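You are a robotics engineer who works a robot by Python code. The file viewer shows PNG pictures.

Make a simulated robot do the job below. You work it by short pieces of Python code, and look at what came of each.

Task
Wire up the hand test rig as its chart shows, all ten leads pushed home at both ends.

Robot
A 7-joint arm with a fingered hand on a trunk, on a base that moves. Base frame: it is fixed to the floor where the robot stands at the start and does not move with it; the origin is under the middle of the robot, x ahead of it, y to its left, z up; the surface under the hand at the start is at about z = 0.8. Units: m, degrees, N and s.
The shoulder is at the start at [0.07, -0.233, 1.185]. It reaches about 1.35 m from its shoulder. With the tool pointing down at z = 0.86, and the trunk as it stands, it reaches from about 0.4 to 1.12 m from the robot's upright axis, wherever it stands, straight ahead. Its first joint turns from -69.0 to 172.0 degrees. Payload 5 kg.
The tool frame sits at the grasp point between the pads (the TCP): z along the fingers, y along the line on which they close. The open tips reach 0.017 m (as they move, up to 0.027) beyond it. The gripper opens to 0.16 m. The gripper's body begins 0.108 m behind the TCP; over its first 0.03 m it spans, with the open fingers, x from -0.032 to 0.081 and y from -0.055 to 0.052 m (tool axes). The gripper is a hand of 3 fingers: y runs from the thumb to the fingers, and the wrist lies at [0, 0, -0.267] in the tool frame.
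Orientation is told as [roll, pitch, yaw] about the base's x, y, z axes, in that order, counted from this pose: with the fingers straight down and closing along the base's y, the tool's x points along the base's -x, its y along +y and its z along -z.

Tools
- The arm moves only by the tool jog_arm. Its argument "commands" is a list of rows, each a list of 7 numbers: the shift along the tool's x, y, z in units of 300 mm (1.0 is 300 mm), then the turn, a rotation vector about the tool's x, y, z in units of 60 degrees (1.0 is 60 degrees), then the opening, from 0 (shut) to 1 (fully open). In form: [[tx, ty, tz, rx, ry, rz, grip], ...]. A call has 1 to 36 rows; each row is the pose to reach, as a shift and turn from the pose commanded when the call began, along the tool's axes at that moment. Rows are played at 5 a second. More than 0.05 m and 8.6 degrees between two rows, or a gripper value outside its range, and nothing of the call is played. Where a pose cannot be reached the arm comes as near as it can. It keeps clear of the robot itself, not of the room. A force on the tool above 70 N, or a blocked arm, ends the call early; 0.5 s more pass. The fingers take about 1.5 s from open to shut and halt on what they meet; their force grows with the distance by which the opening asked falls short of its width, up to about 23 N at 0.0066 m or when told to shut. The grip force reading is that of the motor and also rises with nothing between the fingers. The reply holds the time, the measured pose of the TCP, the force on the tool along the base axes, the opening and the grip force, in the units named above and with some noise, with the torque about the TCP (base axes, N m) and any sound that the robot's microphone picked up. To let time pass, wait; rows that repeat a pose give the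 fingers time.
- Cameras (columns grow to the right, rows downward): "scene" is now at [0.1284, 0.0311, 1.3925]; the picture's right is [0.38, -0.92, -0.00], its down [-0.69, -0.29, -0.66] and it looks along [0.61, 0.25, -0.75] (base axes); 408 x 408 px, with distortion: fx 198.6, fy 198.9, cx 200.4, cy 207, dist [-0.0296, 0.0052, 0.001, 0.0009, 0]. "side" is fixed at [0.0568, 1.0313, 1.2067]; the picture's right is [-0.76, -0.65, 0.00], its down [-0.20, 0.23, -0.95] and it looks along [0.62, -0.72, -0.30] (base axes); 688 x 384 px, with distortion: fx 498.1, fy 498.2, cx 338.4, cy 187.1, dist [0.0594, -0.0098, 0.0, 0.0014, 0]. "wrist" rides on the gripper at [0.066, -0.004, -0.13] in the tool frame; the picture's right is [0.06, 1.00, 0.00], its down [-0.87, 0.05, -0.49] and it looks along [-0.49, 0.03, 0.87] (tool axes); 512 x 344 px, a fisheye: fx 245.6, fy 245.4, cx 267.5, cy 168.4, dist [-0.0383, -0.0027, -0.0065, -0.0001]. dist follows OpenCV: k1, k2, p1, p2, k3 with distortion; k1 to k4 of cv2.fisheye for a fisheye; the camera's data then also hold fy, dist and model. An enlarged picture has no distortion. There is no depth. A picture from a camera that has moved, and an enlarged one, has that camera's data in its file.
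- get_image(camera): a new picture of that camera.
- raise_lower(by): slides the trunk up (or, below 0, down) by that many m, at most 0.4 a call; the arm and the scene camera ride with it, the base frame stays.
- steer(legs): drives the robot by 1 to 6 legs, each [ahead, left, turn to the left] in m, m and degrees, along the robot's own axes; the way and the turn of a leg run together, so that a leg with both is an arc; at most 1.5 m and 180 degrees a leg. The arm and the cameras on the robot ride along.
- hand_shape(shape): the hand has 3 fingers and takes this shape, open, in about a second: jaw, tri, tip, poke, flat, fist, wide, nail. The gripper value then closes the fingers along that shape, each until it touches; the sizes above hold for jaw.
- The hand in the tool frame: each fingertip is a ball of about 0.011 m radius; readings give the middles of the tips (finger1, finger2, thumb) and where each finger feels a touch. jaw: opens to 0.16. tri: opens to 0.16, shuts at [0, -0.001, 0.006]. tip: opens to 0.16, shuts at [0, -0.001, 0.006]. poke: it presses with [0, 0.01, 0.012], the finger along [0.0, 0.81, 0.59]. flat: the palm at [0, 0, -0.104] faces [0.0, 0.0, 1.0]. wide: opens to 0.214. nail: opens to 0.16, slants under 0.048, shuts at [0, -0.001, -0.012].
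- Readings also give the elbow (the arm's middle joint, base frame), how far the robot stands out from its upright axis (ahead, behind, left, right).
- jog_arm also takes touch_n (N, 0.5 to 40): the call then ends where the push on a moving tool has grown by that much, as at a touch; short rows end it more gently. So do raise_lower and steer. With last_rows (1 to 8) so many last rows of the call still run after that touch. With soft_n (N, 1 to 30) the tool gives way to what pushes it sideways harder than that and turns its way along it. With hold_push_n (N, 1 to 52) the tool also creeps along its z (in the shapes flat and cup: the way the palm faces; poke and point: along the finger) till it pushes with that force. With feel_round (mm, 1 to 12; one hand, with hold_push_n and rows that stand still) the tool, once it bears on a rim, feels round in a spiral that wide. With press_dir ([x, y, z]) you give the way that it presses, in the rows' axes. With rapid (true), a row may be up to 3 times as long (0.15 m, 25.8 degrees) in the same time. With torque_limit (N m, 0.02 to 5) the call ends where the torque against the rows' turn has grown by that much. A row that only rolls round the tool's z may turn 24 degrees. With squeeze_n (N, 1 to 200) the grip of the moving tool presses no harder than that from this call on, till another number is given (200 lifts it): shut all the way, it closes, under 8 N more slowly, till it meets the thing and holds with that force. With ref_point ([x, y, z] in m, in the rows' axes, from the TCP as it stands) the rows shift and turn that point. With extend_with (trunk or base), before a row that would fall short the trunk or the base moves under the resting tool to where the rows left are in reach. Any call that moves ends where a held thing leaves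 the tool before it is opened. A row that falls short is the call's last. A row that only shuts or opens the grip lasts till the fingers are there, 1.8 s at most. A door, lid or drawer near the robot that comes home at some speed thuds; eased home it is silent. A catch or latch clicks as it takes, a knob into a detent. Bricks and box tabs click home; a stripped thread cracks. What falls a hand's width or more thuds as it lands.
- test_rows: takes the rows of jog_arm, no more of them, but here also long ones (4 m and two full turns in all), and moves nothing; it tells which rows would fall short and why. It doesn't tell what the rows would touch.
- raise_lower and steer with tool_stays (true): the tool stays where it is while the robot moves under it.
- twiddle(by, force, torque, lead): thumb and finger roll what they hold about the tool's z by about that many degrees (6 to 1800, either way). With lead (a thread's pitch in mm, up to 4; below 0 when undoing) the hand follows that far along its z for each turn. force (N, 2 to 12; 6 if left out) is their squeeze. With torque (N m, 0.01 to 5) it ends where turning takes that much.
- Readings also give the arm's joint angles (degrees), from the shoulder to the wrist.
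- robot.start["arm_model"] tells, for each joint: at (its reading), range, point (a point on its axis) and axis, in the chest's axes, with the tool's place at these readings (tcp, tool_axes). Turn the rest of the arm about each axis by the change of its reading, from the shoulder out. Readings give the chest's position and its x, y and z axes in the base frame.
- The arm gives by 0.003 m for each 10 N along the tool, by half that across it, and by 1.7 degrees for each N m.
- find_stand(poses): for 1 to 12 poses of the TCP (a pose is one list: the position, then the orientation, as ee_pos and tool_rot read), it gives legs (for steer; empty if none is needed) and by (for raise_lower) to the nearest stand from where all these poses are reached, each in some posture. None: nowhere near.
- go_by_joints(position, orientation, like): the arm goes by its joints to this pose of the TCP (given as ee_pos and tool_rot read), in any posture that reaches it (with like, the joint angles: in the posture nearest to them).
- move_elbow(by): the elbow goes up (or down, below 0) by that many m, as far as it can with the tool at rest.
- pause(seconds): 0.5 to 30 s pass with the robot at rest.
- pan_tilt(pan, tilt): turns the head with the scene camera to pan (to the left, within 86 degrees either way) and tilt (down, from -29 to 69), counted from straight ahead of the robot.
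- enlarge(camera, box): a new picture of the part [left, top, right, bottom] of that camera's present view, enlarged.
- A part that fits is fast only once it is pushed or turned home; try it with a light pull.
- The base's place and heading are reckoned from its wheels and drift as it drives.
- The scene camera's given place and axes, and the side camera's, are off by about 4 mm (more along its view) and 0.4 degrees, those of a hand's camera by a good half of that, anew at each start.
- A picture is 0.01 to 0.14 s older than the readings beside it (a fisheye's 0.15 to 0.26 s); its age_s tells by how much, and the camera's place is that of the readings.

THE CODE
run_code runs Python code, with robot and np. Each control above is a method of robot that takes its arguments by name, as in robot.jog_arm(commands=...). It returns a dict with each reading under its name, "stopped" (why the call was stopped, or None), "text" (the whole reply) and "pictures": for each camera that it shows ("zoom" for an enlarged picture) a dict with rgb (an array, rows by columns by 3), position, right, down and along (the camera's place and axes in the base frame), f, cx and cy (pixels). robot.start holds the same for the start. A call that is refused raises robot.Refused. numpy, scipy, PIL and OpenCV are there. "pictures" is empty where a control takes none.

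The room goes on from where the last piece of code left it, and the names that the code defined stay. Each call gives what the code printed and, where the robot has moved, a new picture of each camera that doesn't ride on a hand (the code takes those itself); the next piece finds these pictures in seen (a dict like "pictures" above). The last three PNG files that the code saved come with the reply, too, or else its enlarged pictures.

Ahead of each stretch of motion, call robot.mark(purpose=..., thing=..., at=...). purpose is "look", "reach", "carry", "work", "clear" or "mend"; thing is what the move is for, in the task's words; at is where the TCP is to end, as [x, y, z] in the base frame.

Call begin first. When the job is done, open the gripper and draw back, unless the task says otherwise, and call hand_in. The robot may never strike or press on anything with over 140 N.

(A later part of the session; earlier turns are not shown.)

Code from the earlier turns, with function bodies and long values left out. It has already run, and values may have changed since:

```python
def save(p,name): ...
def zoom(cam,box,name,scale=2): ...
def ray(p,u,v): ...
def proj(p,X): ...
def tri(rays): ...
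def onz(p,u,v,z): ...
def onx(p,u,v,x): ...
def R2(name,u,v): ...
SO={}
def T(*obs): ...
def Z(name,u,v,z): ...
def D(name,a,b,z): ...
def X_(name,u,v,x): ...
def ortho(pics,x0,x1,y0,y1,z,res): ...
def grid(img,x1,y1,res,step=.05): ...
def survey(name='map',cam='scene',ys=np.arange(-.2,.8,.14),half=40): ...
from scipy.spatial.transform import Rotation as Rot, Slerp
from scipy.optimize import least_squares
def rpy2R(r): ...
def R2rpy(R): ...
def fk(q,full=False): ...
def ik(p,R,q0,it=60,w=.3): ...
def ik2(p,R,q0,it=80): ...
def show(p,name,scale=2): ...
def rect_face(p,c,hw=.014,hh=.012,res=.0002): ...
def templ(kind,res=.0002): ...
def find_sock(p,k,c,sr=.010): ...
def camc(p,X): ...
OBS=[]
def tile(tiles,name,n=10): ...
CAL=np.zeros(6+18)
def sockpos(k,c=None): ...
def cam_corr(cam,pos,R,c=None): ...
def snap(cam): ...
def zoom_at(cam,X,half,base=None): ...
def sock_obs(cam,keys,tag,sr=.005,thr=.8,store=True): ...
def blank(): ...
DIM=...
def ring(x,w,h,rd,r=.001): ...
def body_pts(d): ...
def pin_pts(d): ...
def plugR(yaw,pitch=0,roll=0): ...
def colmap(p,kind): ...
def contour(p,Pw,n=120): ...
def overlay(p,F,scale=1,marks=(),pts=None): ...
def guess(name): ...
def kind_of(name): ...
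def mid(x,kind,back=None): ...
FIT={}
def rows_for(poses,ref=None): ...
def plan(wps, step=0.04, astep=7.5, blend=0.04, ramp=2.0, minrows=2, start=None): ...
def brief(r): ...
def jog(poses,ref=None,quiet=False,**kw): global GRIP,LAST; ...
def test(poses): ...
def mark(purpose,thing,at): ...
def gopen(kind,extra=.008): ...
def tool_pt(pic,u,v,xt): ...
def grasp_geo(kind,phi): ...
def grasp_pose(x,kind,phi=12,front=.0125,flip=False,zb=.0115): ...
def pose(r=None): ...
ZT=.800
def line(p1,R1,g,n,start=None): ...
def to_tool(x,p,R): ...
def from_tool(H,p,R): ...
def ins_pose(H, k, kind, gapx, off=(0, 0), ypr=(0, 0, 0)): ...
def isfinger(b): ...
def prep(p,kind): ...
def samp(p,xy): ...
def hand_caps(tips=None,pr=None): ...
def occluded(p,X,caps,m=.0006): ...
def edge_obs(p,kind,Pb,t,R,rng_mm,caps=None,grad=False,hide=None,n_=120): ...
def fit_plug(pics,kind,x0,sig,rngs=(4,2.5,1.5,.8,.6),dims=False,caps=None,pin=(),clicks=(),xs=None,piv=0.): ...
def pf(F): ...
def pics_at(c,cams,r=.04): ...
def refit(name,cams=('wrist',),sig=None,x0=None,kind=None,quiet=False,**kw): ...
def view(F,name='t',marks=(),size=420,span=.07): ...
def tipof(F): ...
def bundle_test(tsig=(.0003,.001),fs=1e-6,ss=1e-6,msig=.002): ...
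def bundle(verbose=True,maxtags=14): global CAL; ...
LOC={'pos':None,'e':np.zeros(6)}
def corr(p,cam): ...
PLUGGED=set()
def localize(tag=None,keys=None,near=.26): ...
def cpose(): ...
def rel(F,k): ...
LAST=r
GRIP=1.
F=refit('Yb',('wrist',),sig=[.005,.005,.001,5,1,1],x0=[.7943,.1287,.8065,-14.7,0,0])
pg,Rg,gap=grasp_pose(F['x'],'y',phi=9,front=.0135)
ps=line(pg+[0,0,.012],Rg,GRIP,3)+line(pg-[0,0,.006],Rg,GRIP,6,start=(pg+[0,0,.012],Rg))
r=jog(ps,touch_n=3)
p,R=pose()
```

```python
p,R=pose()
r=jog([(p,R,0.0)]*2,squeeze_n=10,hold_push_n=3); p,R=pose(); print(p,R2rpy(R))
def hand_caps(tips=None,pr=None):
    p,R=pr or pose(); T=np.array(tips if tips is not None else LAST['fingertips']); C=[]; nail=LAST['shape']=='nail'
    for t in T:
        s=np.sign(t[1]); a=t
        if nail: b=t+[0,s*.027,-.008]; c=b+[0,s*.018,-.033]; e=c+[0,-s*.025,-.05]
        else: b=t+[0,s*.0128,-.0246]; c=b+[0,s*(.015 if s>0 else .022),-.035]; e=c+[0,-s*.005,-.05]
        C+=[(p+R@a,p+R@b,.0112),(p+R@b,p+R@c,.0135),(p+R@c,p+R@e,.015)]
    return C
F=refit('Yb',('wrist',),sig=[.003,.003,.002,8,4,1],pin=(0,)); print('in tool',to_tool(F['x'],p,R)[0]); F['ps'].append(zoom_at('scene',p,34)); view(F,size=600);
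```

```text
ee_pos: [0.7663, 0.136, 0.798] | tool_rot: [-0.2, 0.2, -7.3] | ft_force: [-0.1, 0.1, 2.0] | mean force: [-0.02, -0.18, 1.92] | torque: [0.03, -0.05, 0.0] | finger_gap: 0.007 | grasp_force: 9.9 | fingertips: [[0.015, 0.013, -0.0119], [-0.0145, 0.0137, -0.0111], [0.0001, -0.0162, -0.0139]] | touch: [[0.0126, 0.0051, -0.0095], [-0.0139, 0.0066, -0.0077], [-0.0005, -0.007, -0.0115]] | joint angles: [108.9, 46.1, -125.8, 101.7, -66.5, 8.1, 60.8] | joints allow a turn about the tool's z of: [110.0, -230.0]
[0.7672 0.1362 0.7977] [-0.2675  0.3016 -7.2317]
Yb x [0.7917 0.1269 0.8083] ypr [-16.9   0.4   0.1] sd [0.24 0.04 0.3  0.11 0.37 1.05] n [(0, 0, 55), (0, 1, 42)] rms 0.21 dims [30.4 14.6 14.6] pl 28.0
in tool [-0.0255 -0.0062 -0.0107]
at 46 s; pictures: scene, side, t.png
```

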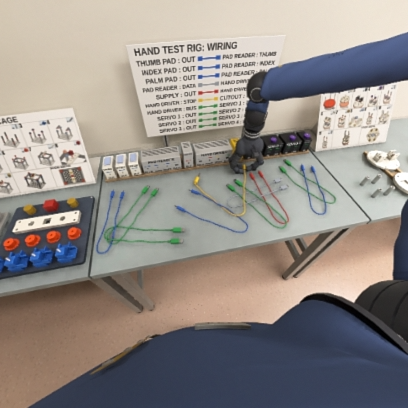

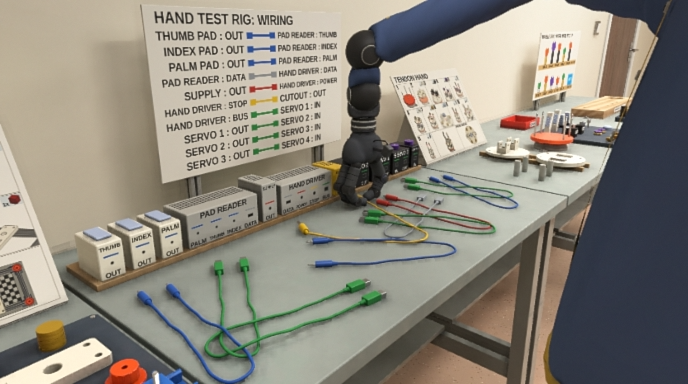

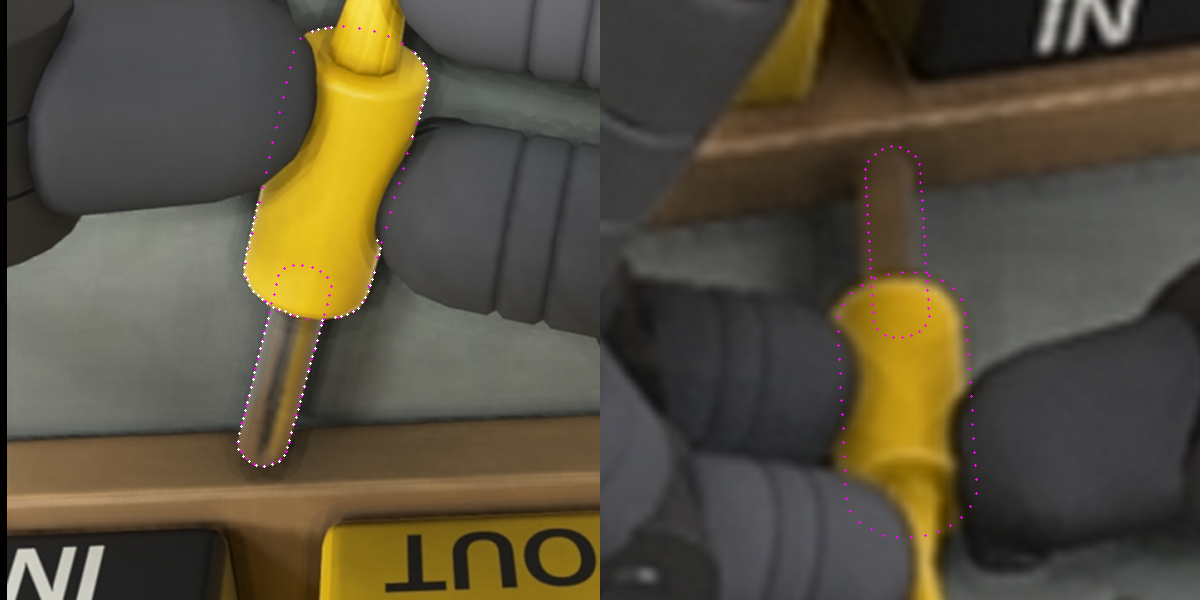

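```python
lib9=r'''
LS={'pos':None,'e':np.zeros(6)}
def corr(p,cam):
    q=dict(p); raw=(np.array(p['position']),np.array([p['right'],p['down'],p['along']]).T); pos,R=cam_corr(cam,*raw)
    L={'wrist':LOC,'scene':LS}.get(cam)
    if L is not None and L['pos'] is not None and np.abs(raw[0]-L['pos']).max()<(.0006 if cam=='wrist' else .00005):
        pos=pos+L['e'][:3]+(L['pos']-raw[0]); R=Rot.from_rotvec(L['e'][3:]).as_matrix()@R
    q['raw']=raw; q['position']=pos; q['right'],q['down'],q['along']=R.T; q['cam']=cam; return q
def loc_scene(quiet=False):
    LS['pos']=None; b=snap('scene'); caps=hand_caps(); n0=len(OBS)
    sock_obs('scene',[k for k in SO if k not in PLUGGED and not occluded(b,SO[k],caps,.006)],'tmp',sr=.004,thr=.8); O=OBS[n0:]; del OBS[n0:]
    if not O: print('no scene sockets'); return
    def res(e,det=False):
        out=[]
        for o in O:
            pos,R=cam_corr('scene',o['pos'],o['R']); v=SO[o['k']]-pos-e[:3]; out.append(np.cross(Rot.from_rotvec(e[3:]).apply(R@o['dir']),v)/(1 if det else .0002))
        return np.array(out) if det else np.r_[np.ravel(out),e/([.0008]*3+[.002]*3)]
    s=least_squares(res,np.zeros(6),loss='soft_l1',f_scale=2,x_scale=.001); LS.update(pos=O[0]['pos'],e=s.x)
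    if not quiet: print('scene loc',len(O),np.round(s.x[:3]*1e3,1),np.round(np.degrees(s.x[3:]),2),'res',np.round(np.linalg.norm(res(s.x,True),axis=1).max()*1e3,2))
def zsock(y): return CAL[2]+(y-CAL[1])*CAL[4]
'''
exec(lib9); localize(near=.35); loc_scene()
for n,x0 in [('Yb',FIT['Yb']['x']),('Ya',FIT['Ya']['x']),('Ra',None),('Rb',None),('G3a',None),('G3b',None),('G4a',None)]:
    if x0 is None: x0=guess(n); x0[2]-=.001
    F=refit(n,('wrist','scene','side') if n!='Ya' else ('side','scene'),x0=x0,sig=[.005,.005,.005,5,.5,1],dims=True,pin=(0,),rngs=(5,4,2.5,1.5,1.5,.8,.6)); print('    below socket',round((zsock(F['x'][1])-F['x'][2]+F['dims'][2]/2)*1e3,2))
tile(view(FIT['Yb'],None,size=330)+view(FIT['Ra'],None,size=330)+view(FIT['G3b'],None,size=330),'t',3)
```

```text
loc ['D_DATA', 'D_POW', 'CUT', 'S2I', 'S1O', 'S3I'] [ 0.2 -0.  -0.6] [0.01 0.02 0.09] res 0.09
scene loc 17 [-0.1 -0.3  0.1] [ 0.02 -0.01  0.01] res 0.24
Yb x [0.793  0.1269 0.8062] ypr [-16.7   0.5   0.1] sd [0.14 0.04 0.19 0.11 0.48 1.  ] n [(0, 0, 54), (0, 1, 42), (1, 0, 33), (2, 0, 18)] rms 0.16 dims [30.5 15.  15. ] pl 28.6
    below socket 39.88
Ya x [0.7575 0.3541 0.8066] ypr [-28.9   0.1   0.2] sd [0.22 0.2  0.13 0.26 0.37 1.02] n [(0, 0, 112), (0, 1, 29), (1, 0, 107)] rms 0.34 dims [31.  14.7 14.7] pl 28.3
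    below socket 39.68
Ra x [0.7338 0.1169 0.8052] ypr [1.6 0.3 0. ] sd [0.05 0.04 0.12 0.12 0.37 1.  ] n [(0, 0, 108), (0, 1, 39), (1, 0, 112), (2, 0, 111)] rms 0.16 dims [30.2 12.9 12.9] pl 8.9
    below socket 39.81
Rb x [0.7393 0.0735 0.8049] ypr [ 3.9  0.9 -0.1] sd [0.06 0.1  0.16 0.32 0.51 1.01] n [(0, 0, 102), (0, 1, 39), (1, 0, 106), (2, 0, 111)] rms 0.17 dims [30.4 12.8 12.8] pl 8.8
    below socket 40.05
G3a x [0.6819 0.2332 0.8046] ypr [26.  -0.5  0.1] sd [0.06 0.08 0.1  0.26 0.33 0.89] n [(0, 0, 107), (0, 1, 39), (1, 0, 113), (2, 0, 73)] rms 0.19 dims [29.8 14.4 12.4] pl 13.0
    below socket 40.38
G3b x [0.7031 0.1941 0.8044] ypr [28.5 -0.   0.1] sd [0.04 0.05 0.12 0.15 0.31 0.74] n [(0, 0, 106), (0, 1, 38), (1, 0, 111), (2, 0, 69)] rms 0.17 dims [29.8 14.5 12.3] pl 12.9
    below socket 40.48
G4a x [ 0.7451 -0.0361  0.8041] ypr [ 7.6  0.1 -2.1] sd [0.07 0.19 0.13 0.44 0.3  1.16] n [(0, 0, 106), (0, 1, 39), (1, 0, 113), (2, 0, 91)] rms 0.30 dims [29.9 14.5 11.9] pl 12.7
    below socket 40.17
at 46 s; pictures: t.png
```

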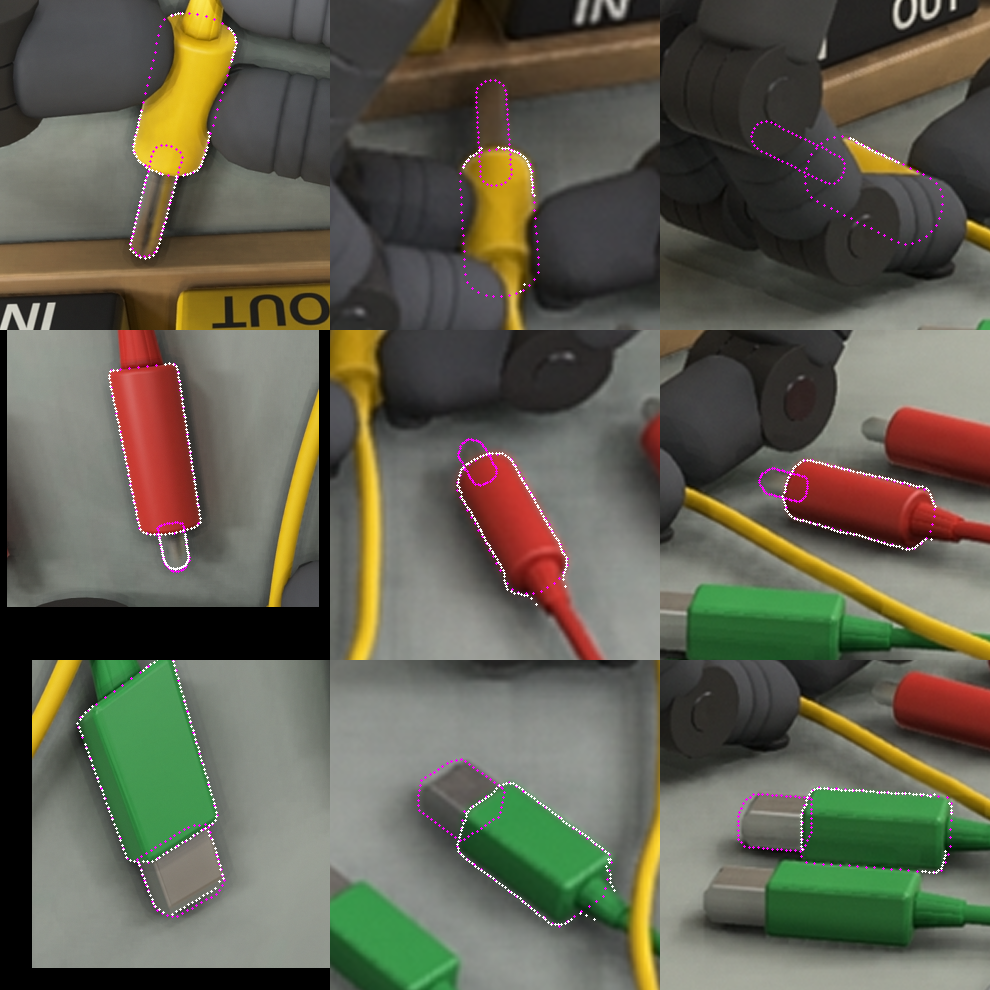

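```python
DIM['y'].update(L=.0305,w=.015,h=.015,pl=.0286); DIM['r'].update(L=.0302,w=.0129,h=.0129,pl=.0089); DIM['g'].update(L=.0298,w=.0145,h=.0123,pl=.013)
def ztab(y): return zsock(y)-.040
p,R=pose(); H=to_tool(FIT['Yb']['x'],p,R); print(H[0])
pi,Ri=ins_pose(H,'CUT','y',.006)
ps=plan([(p+[-.004,0,.018],R,0),(pi+[-.004,0,0],Ri,0),(pi,Ri,0)],step=.012,astep=4,blend=.01); ps.append(ps[-1]); print(len(ps))
mark('carry','yellow lead, first plug, to CUTOUT OUT',pi)
r=jog(ps,squeeze_n=16); localize(near=.3); loc_scene(); p,R=pose(); print(p-pi)
F=refit('Yb',('wrist',),x0=from_tool(H,p,R),sig=[.003,.003,.003,6,6,1],pin=(0,),piv=.017); print(rel(F,'CUT'),'in tool',to_tool(F['x'],p,R)[0])
F=refit('Yb',('wrist','scene','side'),x0=from_tool(H,p,R),sig=[.003,.003,.003,6,6,1],pin=(0,),piv=.017); print(rel(F,'CUT'),'in tool',to_tool(F['x'],p,R)[0]); view(F,size=520,marks=[SO['CUT']]);
```

```text
[-0.0266 -0.0062 -0.0092]
10
  ee_pos: [0.7634, 0.1491, 0.8301] | tool_rot: [-0.2, 0.6, 9.5] | ft_force: [-0.3, 0.4, 0.0] | torque: [-0.01, 0.03, 0.03] | finger_gap: 0.0052 | grasp_force: 15.7 | fingertips: [[0.0145, 0.0125, -0.0114], [-0.0153, 0.0132, -0.0111], [0.0005, -0.0148, -0.0137]] | touch: [[0.0118, 0.0056, -0.0103], [-0.0141, 0.0053, -0.009], [-0.0012, -0.0066, -0.0119]] | joint angles: [112.3, 45.2, -126.6, 103.2, -67.5, 10.5, 45.7] | joints allow a turn about the tool's z of: [130.0, -220.0]
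loc ['SUP', 'D_BUS', 'CUT', 'S1I', 'S1O'] [-1.5 -1.   0.7] [ 0.09  0.02 -0.03] res 0.09
scene loc 17 [-0.2 -0.3  0.2] [ 0.02 -0.01  0.01] res 0.23
[-0.0023  0.0001 -0.0008]
Yb x [0.7892 0.1473 0.8365] ypr [ 0.2 -0.6  0.2] sd [0.28 0.05 0.37 0.12 0.4  1.  ] n [(0, 0, 40), (0, 1, 40)] rms 0.20 dims [30.5 15.  15. ] pl 28.6
tip-CUT [-8.15  0.16 -2.36] mm, ypr [-0.1 -0.6  0.2] in tool [-0.0268 -0.006  -0.0079]
Yb x [0.7891 0.1472 0.8367] ypr [ 0.2 -0.7  0.2] sd [0.27 0.05 0.35 0.12 0.39 0.99] n [(0, 0, 39), (0, 1, 40), (1, 0, 3)] rms 0.29 dims [30.5 15.  15. ] pl 28.6
tip-CUT [-8.25  0.15 -2.28] mm, ypr [-0.  -0.7  0.2] in tool [-0.0267 -0.006  -0.008 ]
at 49 s; pictures: scene, side, t.png
```

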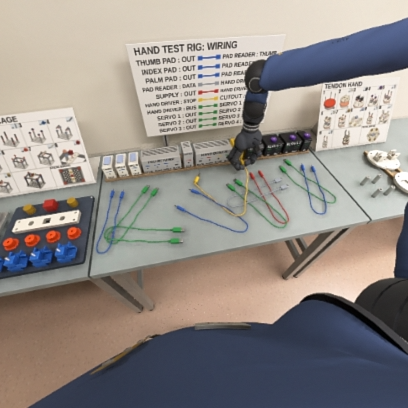

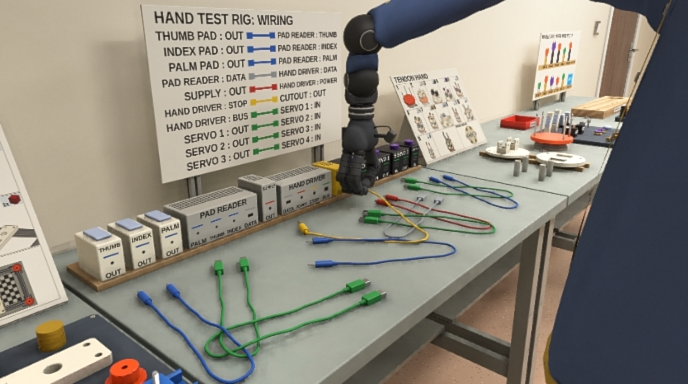

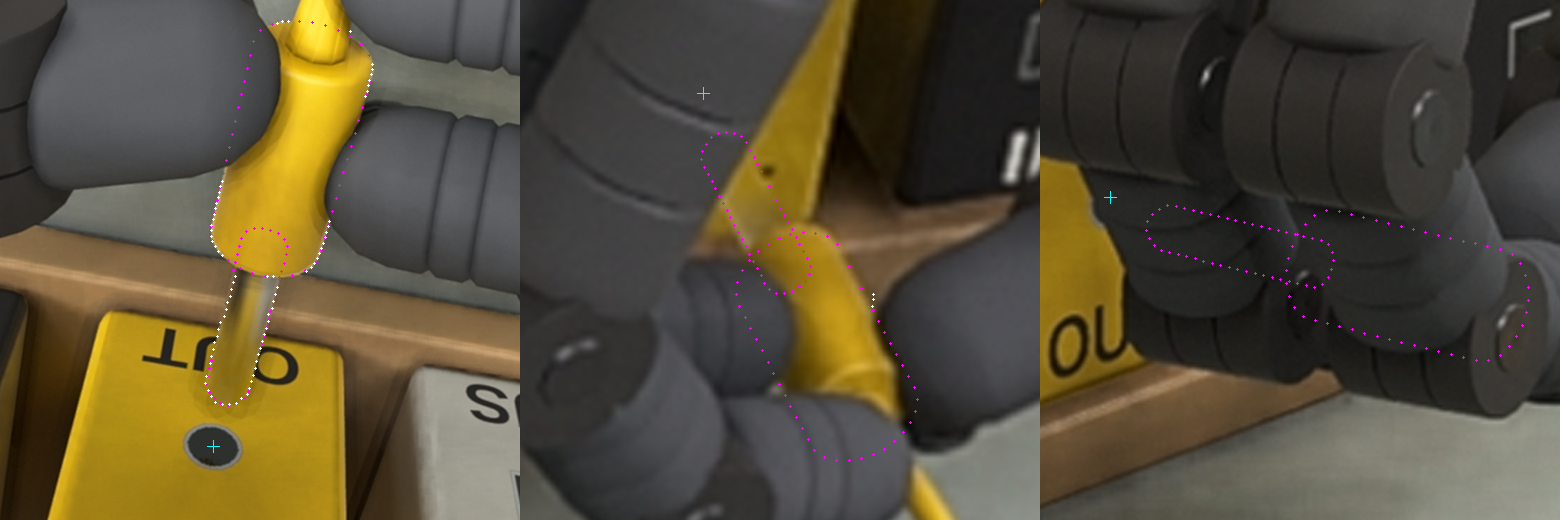

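```python
p,R=pose(); H=to_tool(F['x'],p,R)
pi,Ri=ins_pose(H,'CUT','y',.002); ps=line(pi,Ri,0,2); ps.append(ps[-1])
mark('work','yellow lead, first plug, into CUTOUT OUT',ins_pose(H,'CUT','y',-.028)[0])
r=jog(ps); localize(near=.3); p,R=pose(); print(p-pi,R2rpy(R),R2rpy(Ri))
F=refit('Yb',('wrist',),x0=from_tool(H,p,R),sig=[.002,.002,.002,3,3,1],pin=(0,),piv=.017); print(rel(F,'CUT'),'in tool',to_tool(F['x'],p,R)[0]); view(F,size=600,marks=[SO['CUT']]);
```

```text
ee_pos: [0.7707, 0.1491, 0.831] | tool_rot: [-0.4, 0.0, 9.6] | ft_force: [-0.4, 0.4, -0.7] | torque: [0.0, 0.02, 0.02] | finger_gap: 0.0052 | grasp_force: 15.9 | fingertips: [[0.0145, 0.0125, -0.0114], [-0.0153, 0.0132, -0.0111], [0.0005, -0.0148, -0.0137]] | touch: [[0.0127, 0.005, -0.0103], [-0.0143, 0.0041, -0.0094], [-0.0006, -0.0081, -0.0108]] | joint angles: [112.2, 45.0, -126.4, 102.8, -67.3, 10.1, 45.5] | joints allow a turn about the tool's z of: [130.0, -220.0]
loc ['SUP', 'D_BUS', 'S1I', 'S1O'] [-0.2 -0.9  0.2] [ 0.09 -0.    0.1 ] res 0.09
[ 0.0021  0.0002 -0.0008] [-0.3821 -0.1045  9.6816] [-0.4539  0.043   9.7579]
Yb x [0.7975 0.1473 0.8378] ypr [0.1 0.5 0.2] sd [0.33 0.07 0.46 0.13 0.47 1.  ] n [(0, 0, 23), (0, 1, 41)] rms 0.25 dims [30.5 15.  15. ] pl 28.6
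tip-CUT [ 0.16  0.08 -0.52] mm, ypr [-0.2  0.5  0.2] in tool [-0.0268 -0.006  -0.008 ]
at 50 s; pictures: scene, side, t.png
```

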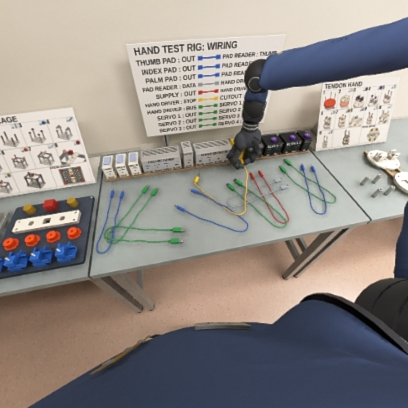

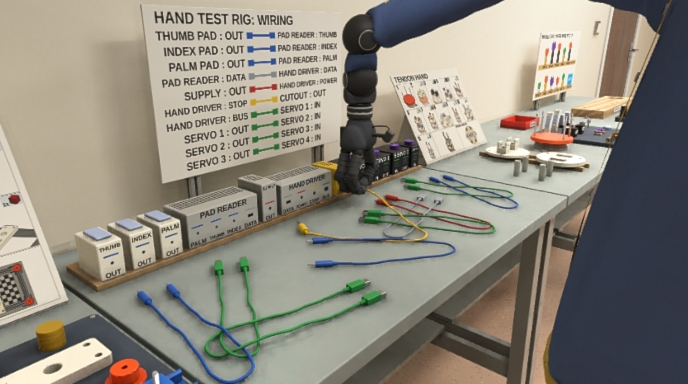

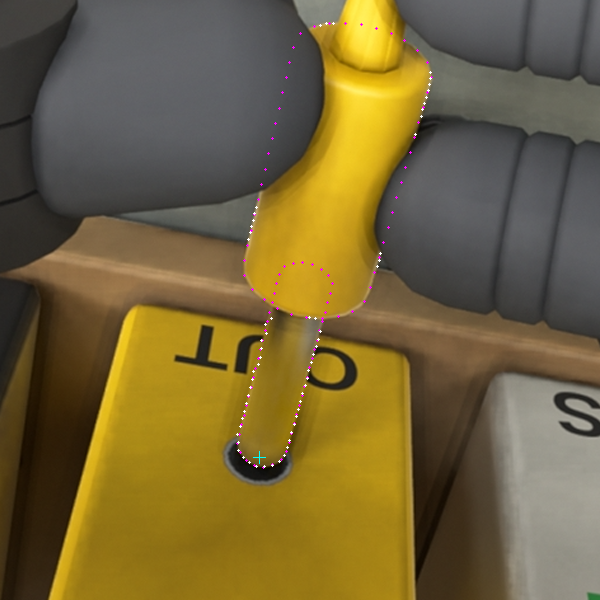

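```python
p,R=pose(); H=to_tool(F['x'],p,R)
ps=[(*ins_pose(H,'CUT','y',-g,off=(0,.0002)),0) for g in [.0015,.003,.005,.007,.010,.013,.016,.019,.022,.025,.027,.029,.0305]]
r=jog(ps,touch_n=8); localize(near=.3); p,R=pose(); print(p-ins_pose(H,'CUT','y',-.0286)[0],R2rpy(R))
F=refit('Yb',('wrist',),x0=from_tool(H,p,R),sig=[.003,.002,.001,3,2,1],piv=.017); print(rel(F,'CUT'),'in tool',to_tool(F['x'],p,R)[0]); view(F,size=600,marks=[SO['CUT']]);
```

```text
ee_pos: [0.7892, 0.1491, 0.8329] | tool_rot: [-0.7, 0.6, 10.1] | ft_force: [-0.4, 0.3, -1.1] | torque: [0.0, 0.01, -0.02] | finger_gap: 0.005 | grasp_force: 15.8 | fingertips: [[0.0145, 0.0125, -0.0114], [-0.0153, 0.0132, -0.0111], [0.0005, -0.0148, -0.0137]] | touch: [[0.0117, 0.0047, -0.0092], [-0.0135, 0.0046, -0.0091], [-0.0016, -0.0072, -0.0096]] | joint angles: [111.5, 43.4, -126.0, 99.4, -68.0, 11.5, 43.5] | joints allow a turn about the tool's z of: [130.0, -220.0] | stopped in row 11: the force on the tool changed by as much as was asked; the commanded pose now lies on the row's line, as far along as the tool got
loc ['SUP', 'S1I', 'S1O'] [ 0.1  0.7 -1.1] [0.06 0.03 0.09] res 0.05
[-0.0095 -0.0001  0.0007] [-0.6213  0.5446 10.1571]
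Yb x [0.8137 0.1462 0.8453] ypr [ 0.3  1.1 -0.2] sd [0.56 0.19 0.76 0.52 2.16 1.  ] n [(0, 0, 15)] rms 0.13 dims [30.5 15.  15. ] pl 28.6
tip-CUT [16.35 -0.93  7.25] mm, ypr [ 0.1  1.1 -0.2] in tool [-0.0238 -0.0067 -0.014 ]
at 53 s; pictures: scene, side, t.png
```

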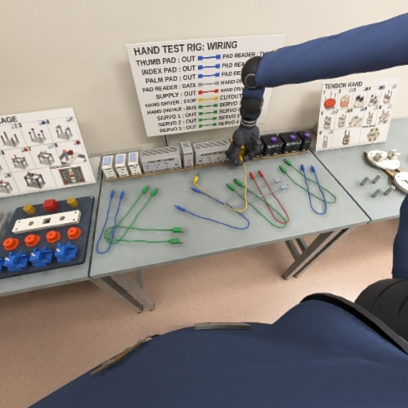

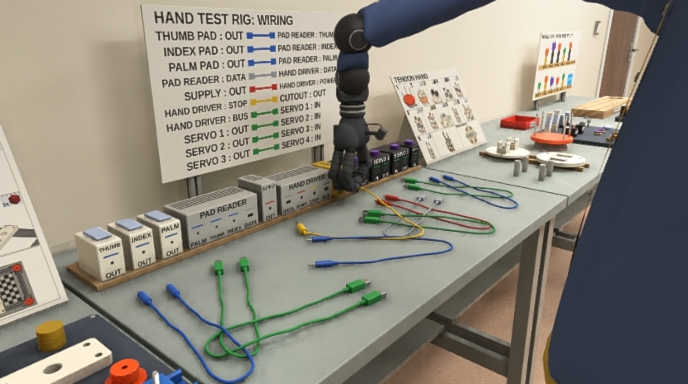

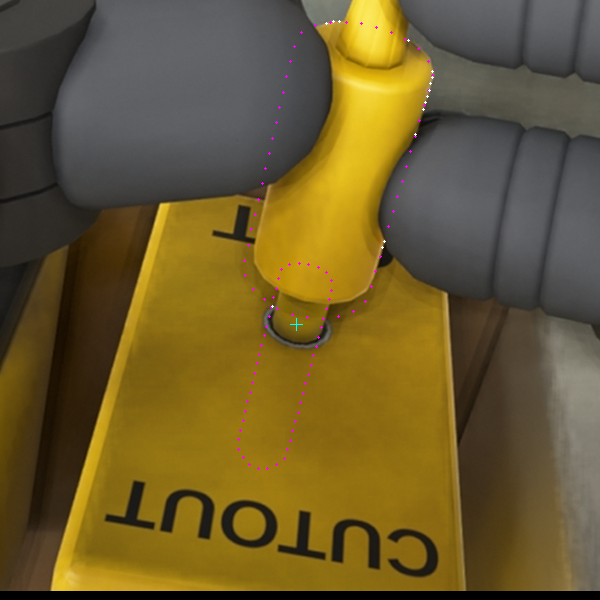

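```python
p,R=pose(); ex=plugR(np.degrees(CAL[3]))[:,0]
ps=[(p+ex*d,R,0) for d in [.002,.004,.006,.008,.010,.0115,.013,.014,.014,.014]]
r=jog(ps,touch_n=25); localize(near=.3); p,R=pose(); print(p-ins_pose(H,'CUT','y',-.0286)[0],R2rpy(R))
show(zoom_at('wrist',SO['CUT']-[.015,0,0],70),'a',1.5); show(zoom_at('scene',SO['CUT'],34),'b',1.5);
```

```text
ee_pos: [0.7997, 0.149, 0.8318] | tool_rot: [-0.7, 0.6, 10.1] | ft_force: [-8.9, -1.2, 1.1] | mean force: [-8.96, -1.51, 1.36] | torque: [0.0, -0.1, -0.06] | finger_gap: 0.005 | grasp_force: 16.4 | fingertips: [[0.0145, 0.0125, -0.0114], [-0.0153, 0.0132, -0.0111], [0.0005, -0.0148, -0.0137]] | touch: [[0.0119, 0.0041, -0.0084], [-0.0151, 0.0046, -0.0086], [-0.0012, -0.0062, -0.0106]] | joint angles: [110.9, 42.5, -125.8, 97.5, -68.0, 12.0, 42.6] | joints allow a turn about the tool's z of: [130.0, -220.0] | heard: snap
loc ['SUP', 'S1I'] [-0.4  0.3 -1.2] [-0.06  0.05  0.12] res 0.04
[ 0.0015  0.0005 -0.    ] [-0.6868  0.6482 10.1628]
at 56 s; pictures: scene, side, a.png, b.png
```

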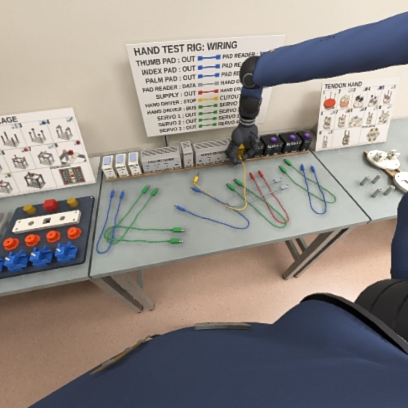

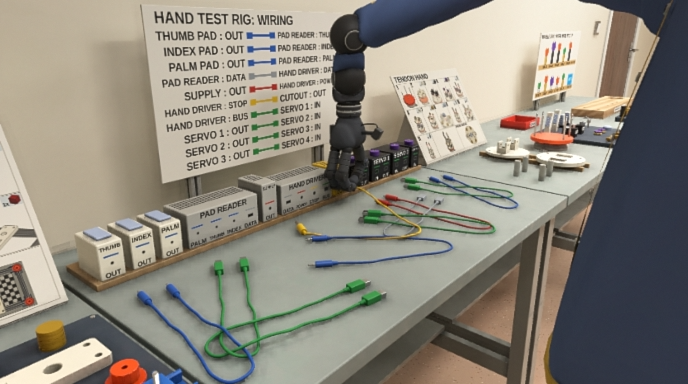

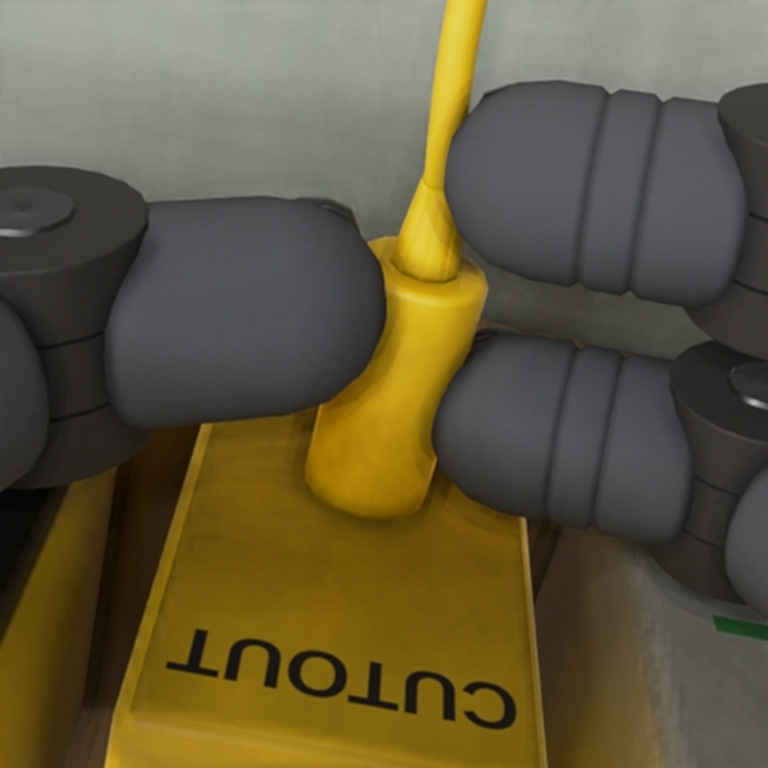

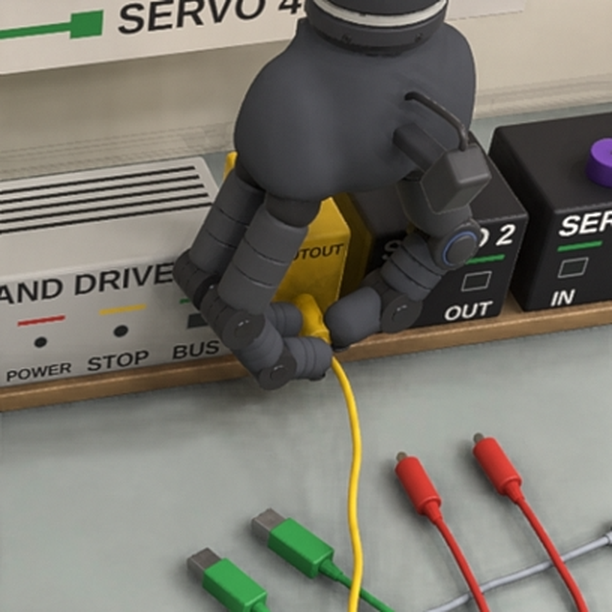

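```python
PLUGGED.add('CUT'); p,R=pose()
F=refit('Ya',('side','scene'),sig=[.01,.01,.002,10,1,1],rngs=(6,5,4,2.5,1.5,1.5,.8,.6))
def grasp_pose(x,kind,phi=9,front=.0135,flip=False,zb=.013):
    dy,a=grasp_geo(kind,phi); c=mid(x,kind,front+a/2); c[2]=ztab(c[1])+zb
    R=rpy2R([0,0,x[3]+180-phi]) if flip else rpy2R([0,0,x[3]+phi])
    return c-R@[.0075 if flip else -.0075,0,.0058],R,(dy-.022)
pg,Rg,gap=grasp_pose(F['x'],'y'); print(pg,R2rpy(Rg),gap)
mark('clear','yellow lead, first plug',p+[-.03,0,.045])
g=.028/.16; p1=p-ex*.004
GRIP=g; via=pg+[0,-.03,.075]
ps=[(p-ex*.003,R,g*.6),(p1,R,g),(p1,R,g)]+plan([(p1+[-.012,0,.04],R,g),(via,Rg,.45)],start=(p1,R),blend=.03)
r=jog(ps,quiet=True)
mark('reach','yellow lead, second plug',pg)
r=robot.hand_shape(shape='jaw'); LAST=r; GRIP=1.
ps=plan([(pg+[0,0,.02],Rg,(gap+.008)/.16)]); ps.append(ps[-1]); r=jog(ps); localize(near=.3); p,R=pose()
show(zoom_at('wrist',p,(95,64)),'a',1.5); show(zoom_at('side',p,(57,32)),'b',1.5); show(zoom_at('side',SO['CUT'],(57,32)),'c',1.2);
```

```text
Ya x [0.7596 0.358  0.8068] ypr [-28.8   0.9   3.9] sd [0.17 0.16 0.13 0.25 0.32 1.12] n [(0, 0, 113), (1, 0, 106)] rms 0.24 dims [30.5 15.  15. ] pl 28.6
[0.7365 0.3694 0.8178] [  0.       0.     -19.8407] 0.012199317104847174
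  ee_pos: [0.7334, 0.3691, 0.8376] | tool_rot: [0.1, -0.4, -20.0] | ft_force: [0.4, -0.6, 0.2] | torque: [0.01, 0.02, 0.0] | finger_gap: 0.0254 | grasp_force: 5.4 | fingertips: [[0.0148, 0.0204, 0.0071], [-0.0144, 0.0208, 0.0062], [0.0, -0.0283, 0.0051]] | joint angles: [106.6, 30.5, -115.7, 107.9, -69.5, 7.8, 96.0] | joints allow a turn about the tool's z of: [80.0, -270.0]
loc ['R_PA', 'R_TH', 'SUP', 'D_DATA', 'D_POW'] [0.4 0.5 0.1] [ 0.06 -0.02  0.07] res 0.05
at 62 s; pictures: scene, side, a.png, b.png, c.png
```

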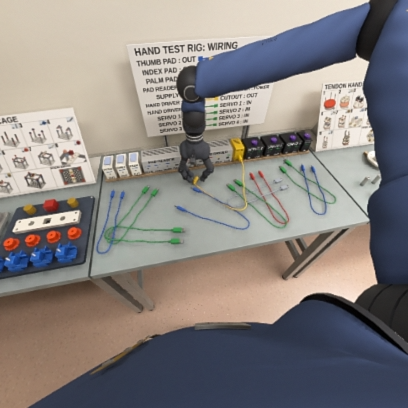

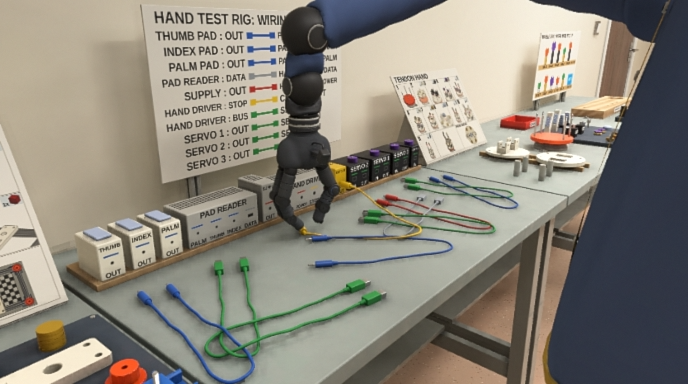

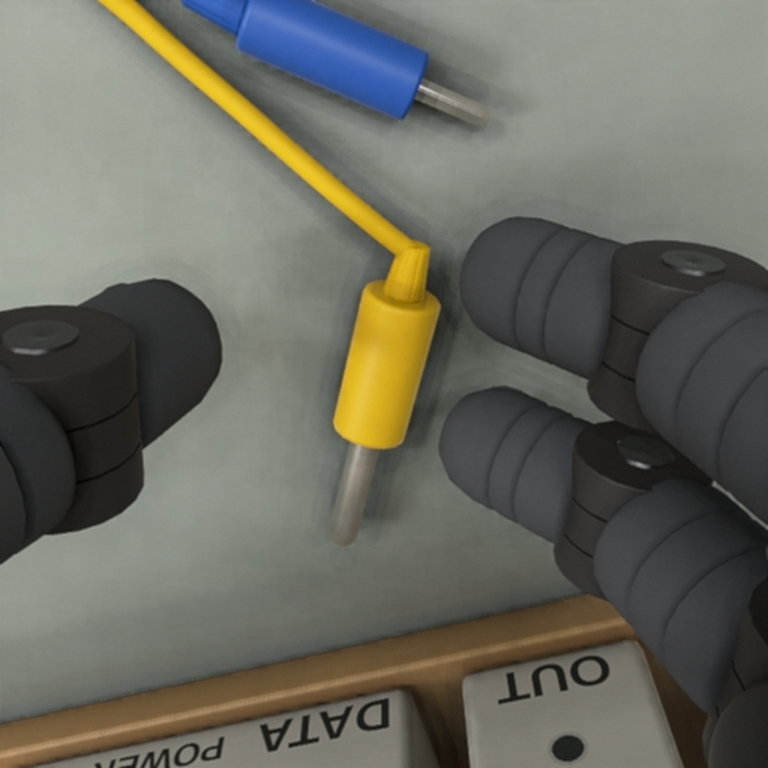

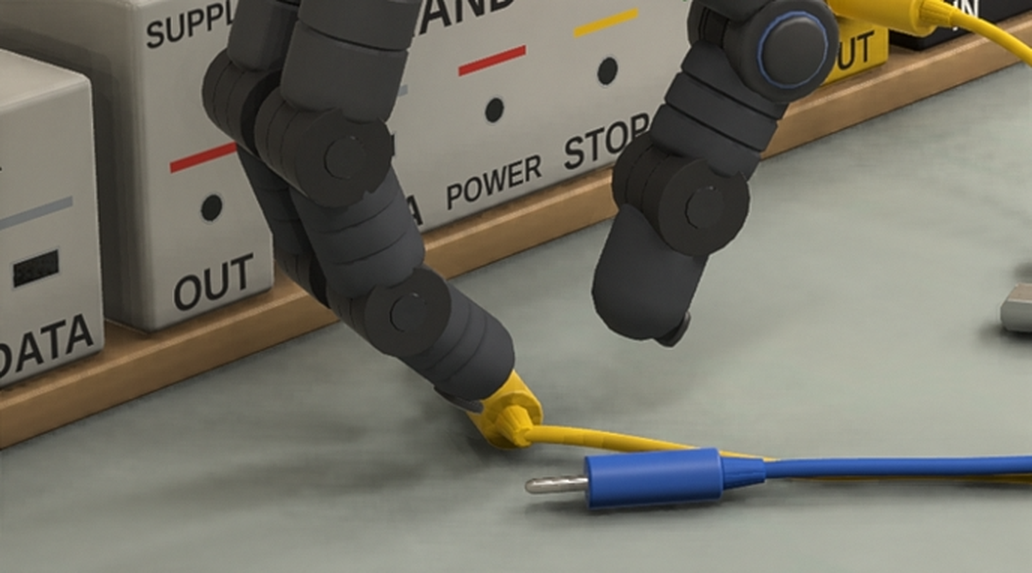

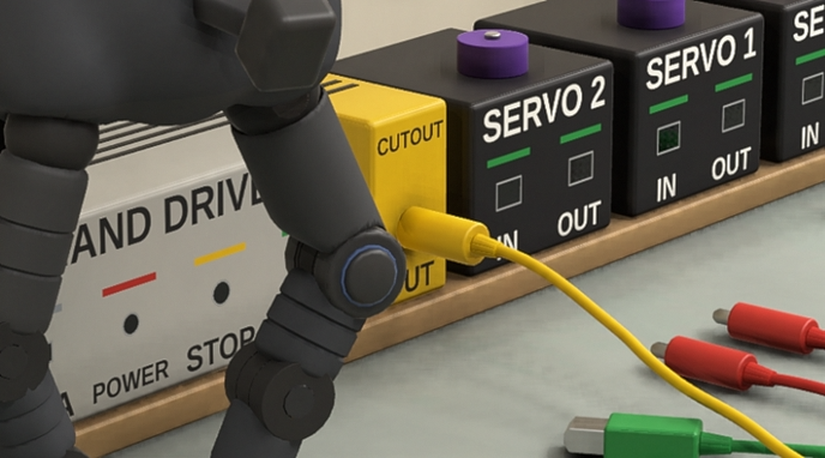

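```python
lib10=r'''
def table_fit(name,cams=('wrist',),x0=None,rngs=(4,2.5,1.5,1.5,.8,.6),**kw):
    k=kind_of(name); x0=np.array(FIT[name]['x'] if x0 is None else x0,float); x0[2]=ztab(x0[1])+DIM[k]['h']/2; x0[4:]=0
    return refit(name,cams,x0=x0,sig=[.006,.006,.0003,8,.3,1],rngs=rngs,**kw)
def pick(name,squeeze=12,phi=9,front=.0135,flip=False,extra=.007,dz=-.0006,label=None,press=2):
    global HELD
    k=kind_of(name); pg,Rg,gap=grasp_pose(FIT[name]['x'],k,phi,front,flip); pg=pg+[0,0,dz]; g=(gap+extra)/.16
    if abs(g-GRIP)<.02: g=GRIP
    mark('reach',label or name,pg); p,R=pose()
    ps=plan([(pg+[0,0,.011],Rg,g),(pg,Rg,g)],step=.008,blend=.006,ramp=1.5)
    r=jog(ps+[ps[-1]],quiet=True); print('down force',r['ft_force'],r['fingertips'],r.get('touch'))
    p,R=pose(); r=jog([(p,R,0.0)]*2,squeeze_n=squeeze,hold_push_n=press)
    p,R=pose(); x0=FIT[name]['x'].copy()
    F=refit(name,('wrist',),x0=x0,sig=[.003,.003,.003,8,1.5,2],pin=(0,)); HELD=to_tool(F['x'],p,R); print('in tool',HELD[0]*1e3,'yaw',round((F['x'][3]-R2rpy(R)[2]+180)%360-180,1))
    return F
def carry(name,k,vias=(),gapx=.007,lift=.04,label=None,step=.028,app=.03):
    kind=kind_of(name); p,R=pose(); pi,Ri=ins_pose(HELD,k,kind,gapx,off=(0,.001))
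    ex=plugR(np.degrees(CAL[3]))[:,0]; W=[(p+[0,0,lift],R,0)]; sl=Slerp([0,1],Rot.from_matrix([R,Ri]))
    pts=[W[0][0]]+[np.array(v,float) for v in vias]+[pi-ex*app+[0,0,.004]]; cs=np.r_[0,np.cumsum([np.linalg.norm(b-a) for a,b in zip(pts,pts[1:])])]
    for q,c in zip(pts[1:],cs[1:]): W.append((q,sl(c/cs[-1]).as_matrix(),0))
    W.append((pi,Ri,0)); ps=plan(W,step=step,blend=.025,ramp=3); ps.append(ps[-1]); assert len(ps)<=36,len(ps)
    mark('carry',label or name,pi); return jog(ps)
def measure(name,k,sig=(.003,.003,.003,6,6,2),cams=('wrist',),size=600,**kw):
    global HELD
    localize(near=.3); p,R=pose()
    F=refit(name,cams,x0=from_tool(HELD,p,R),sig=list(sig),pin=(0,),piv=.017,**kw); HELD=to_tool(F['x'],p,R)
    print(rel(F,k),'in tool',HELD[0]*1e3); view(F,size=size,marks=[SO[k]]); return F
'''
exec(lib10)
F=table_fit('Ya',dims=True,pin=(0,)); F=table_fit('Ya')
F=pick('Ya',squeeze=13,label='yellow lead, second plug'); view(F,'u')
if LAST['finger_gap']>.003:
    r=carry('Ya','D_STOP',label='yellow lead, second plug, to HAND DRIVER STOP'); F=measure('Ya','D_STOP')
```

```text
Ya x [0.7594 0.3581 0.8065] ypr [-29.    0.1  -0.1] sd [0.18 0.07 0.3  0.08 0.31 1.  ] n [(0, 0, 109), (0, 1, 43)] rms 0.06 dims [30.4 14.9 14.9] pl 29.2
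Ya x [0.7596 0.3581 0.8062] ypr [-29.1   0.1  -0.1] sd [0.12 0.05 0.22 0.14 0.3  0.99] n [(0, 0, 109)] rms 0.09 dims [30.5 15.  15. ] pl 28.6
down force [-0.3, -0.4, 0.7] [[0.0154, 0.0197, 0.0061], [-0.0151, 0.02, 0.0058], [-0.0001, -0.0225, 0.0048]] [None, None, [-0.0036, -0.0251, 0.0193]]
  ee_pos: [0.7367, 0.3722, 0.8186] | tool_rot: [0.1, 0.2, -20.1] | ft_force: [-0.5, -0.4, 1.6] | mean force: [0.02, 0.02, 1.24] | torque: [-0.01, 0.0, 0.03] | finger_gap: 0.0067 | grasp_force: 5.0 | fingertips: [[0.015, 0.0124, 0.0062], [-0.0142, 0.0139, 0.0064], [-0.0002, -0.0136, 0.0044]] | touch: [[0.0121, 0.0062, 0.01], [-0.0141, 0.0059, 0.0092], [-0.0018, -0.0058, 0.008]] | joint angles: [105.0, 30.0, -116.0, 106.7, -68.9, 7.2, 95.3] | joints allow a turn about the tool's z of: [80.0, -270.0]
Ya x [0.759  0.3578 0.8063] ypr [-29.6   1.1   0. ] sd [0.24 0.09 0.36 0.11 0.38 1.93] n [(0, 0, 47), (0, 1, 44)] rms 0.10 dims [30.5 15.  15. ] pl 28.6
in tool [-25.1992  -4.8273  11.3554] yaw -9.6
  ee_pos: [0.7367, 0.363, 0.8527] | tool_rot: [0.1, 0.2, -18.3] | ft_force: [0.1, 0.5, -0.5] | torque: [0.0, -0.02, -0.03] | finger_gap: 0.0 | grasp_force: 13.1 | fingertips: [[0.0155, 0.0081, 0.0062], [-0.0156, 0.0088, 0.006], [-0.0001, -0.0085, 0.0044]] | joint angles: [107.0, 31.3, -114.5, 107.7, -70.9, 8.9, 93.5] | joints allow a turn about the tool's z of: [80.0, -270.0] | stopped in row 5: the held thing left the tool; the commanded pose is now the measured one
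loc ['R_PA', 'R_TH', 'D_DATA', 'D_POW', 'S2I'] [-1.2 -0.2  0. ] [0.14 0.05 0.14] res 0.08
Ya x [0.7592 0.3503 0.8391] ypr [-27.7   2.4   0.3] sd [2.46 1.71 2.27 3.37 4.4  2.  ] n [(0, 1, 3)] rms 0.82 dims [30.5 15.  15. ] pl 28.6
tip-D_STOP [-40.49  94.     1.49] mm, ypr [-27.9   2.4   0.3] in tool [-25.0723  -5.241   11.1078]
at 67 s; pictures: scene, side, u.png, t.png
```

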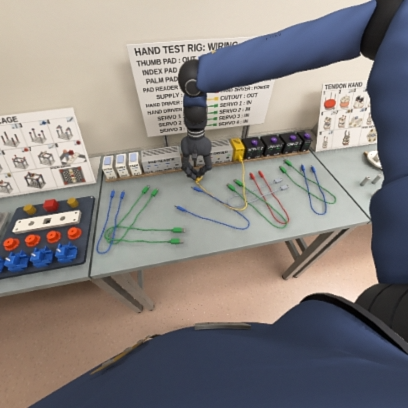

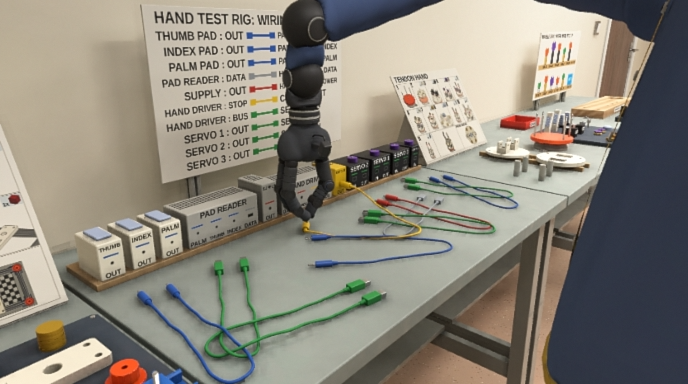

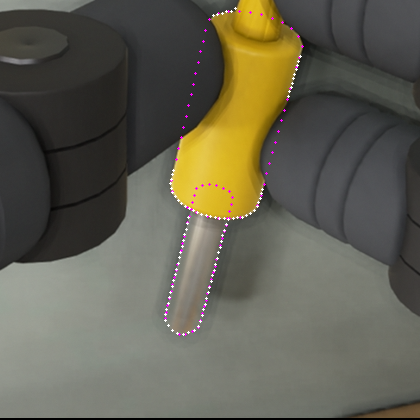

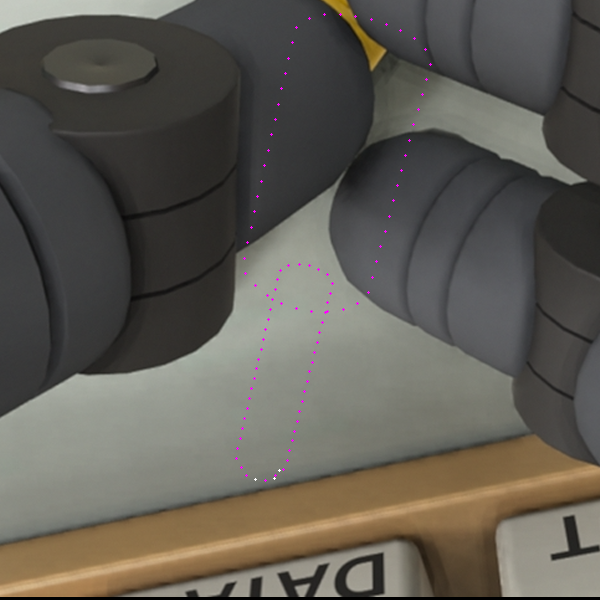

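```python
loc_scene()
F=table_fit('Ya',('side','scene','wrist'),rngs=(8,6,5,4,2.5,1.5,.8,.6))
MAP=survey(ys=np.arange(-.15,.8,.14)); view(F)
```

```text
scene loc 17 [-0. -0.  0.] [ 0.01 -0.    0.  ] res 0.23
Ya x [0.76   0.3386 0.8066] ypr [-47.8  -1.   -0.1] sd [0.14 0.14 0.16 0.19 0.36 1.  ] n [(0, 0, 90), (1, 0, 63), (2, 0, 10)] rms 0.37 dims [30.5 15.  15. ] pl 28.6
at 67 s; pictures: map.png, t.png
```

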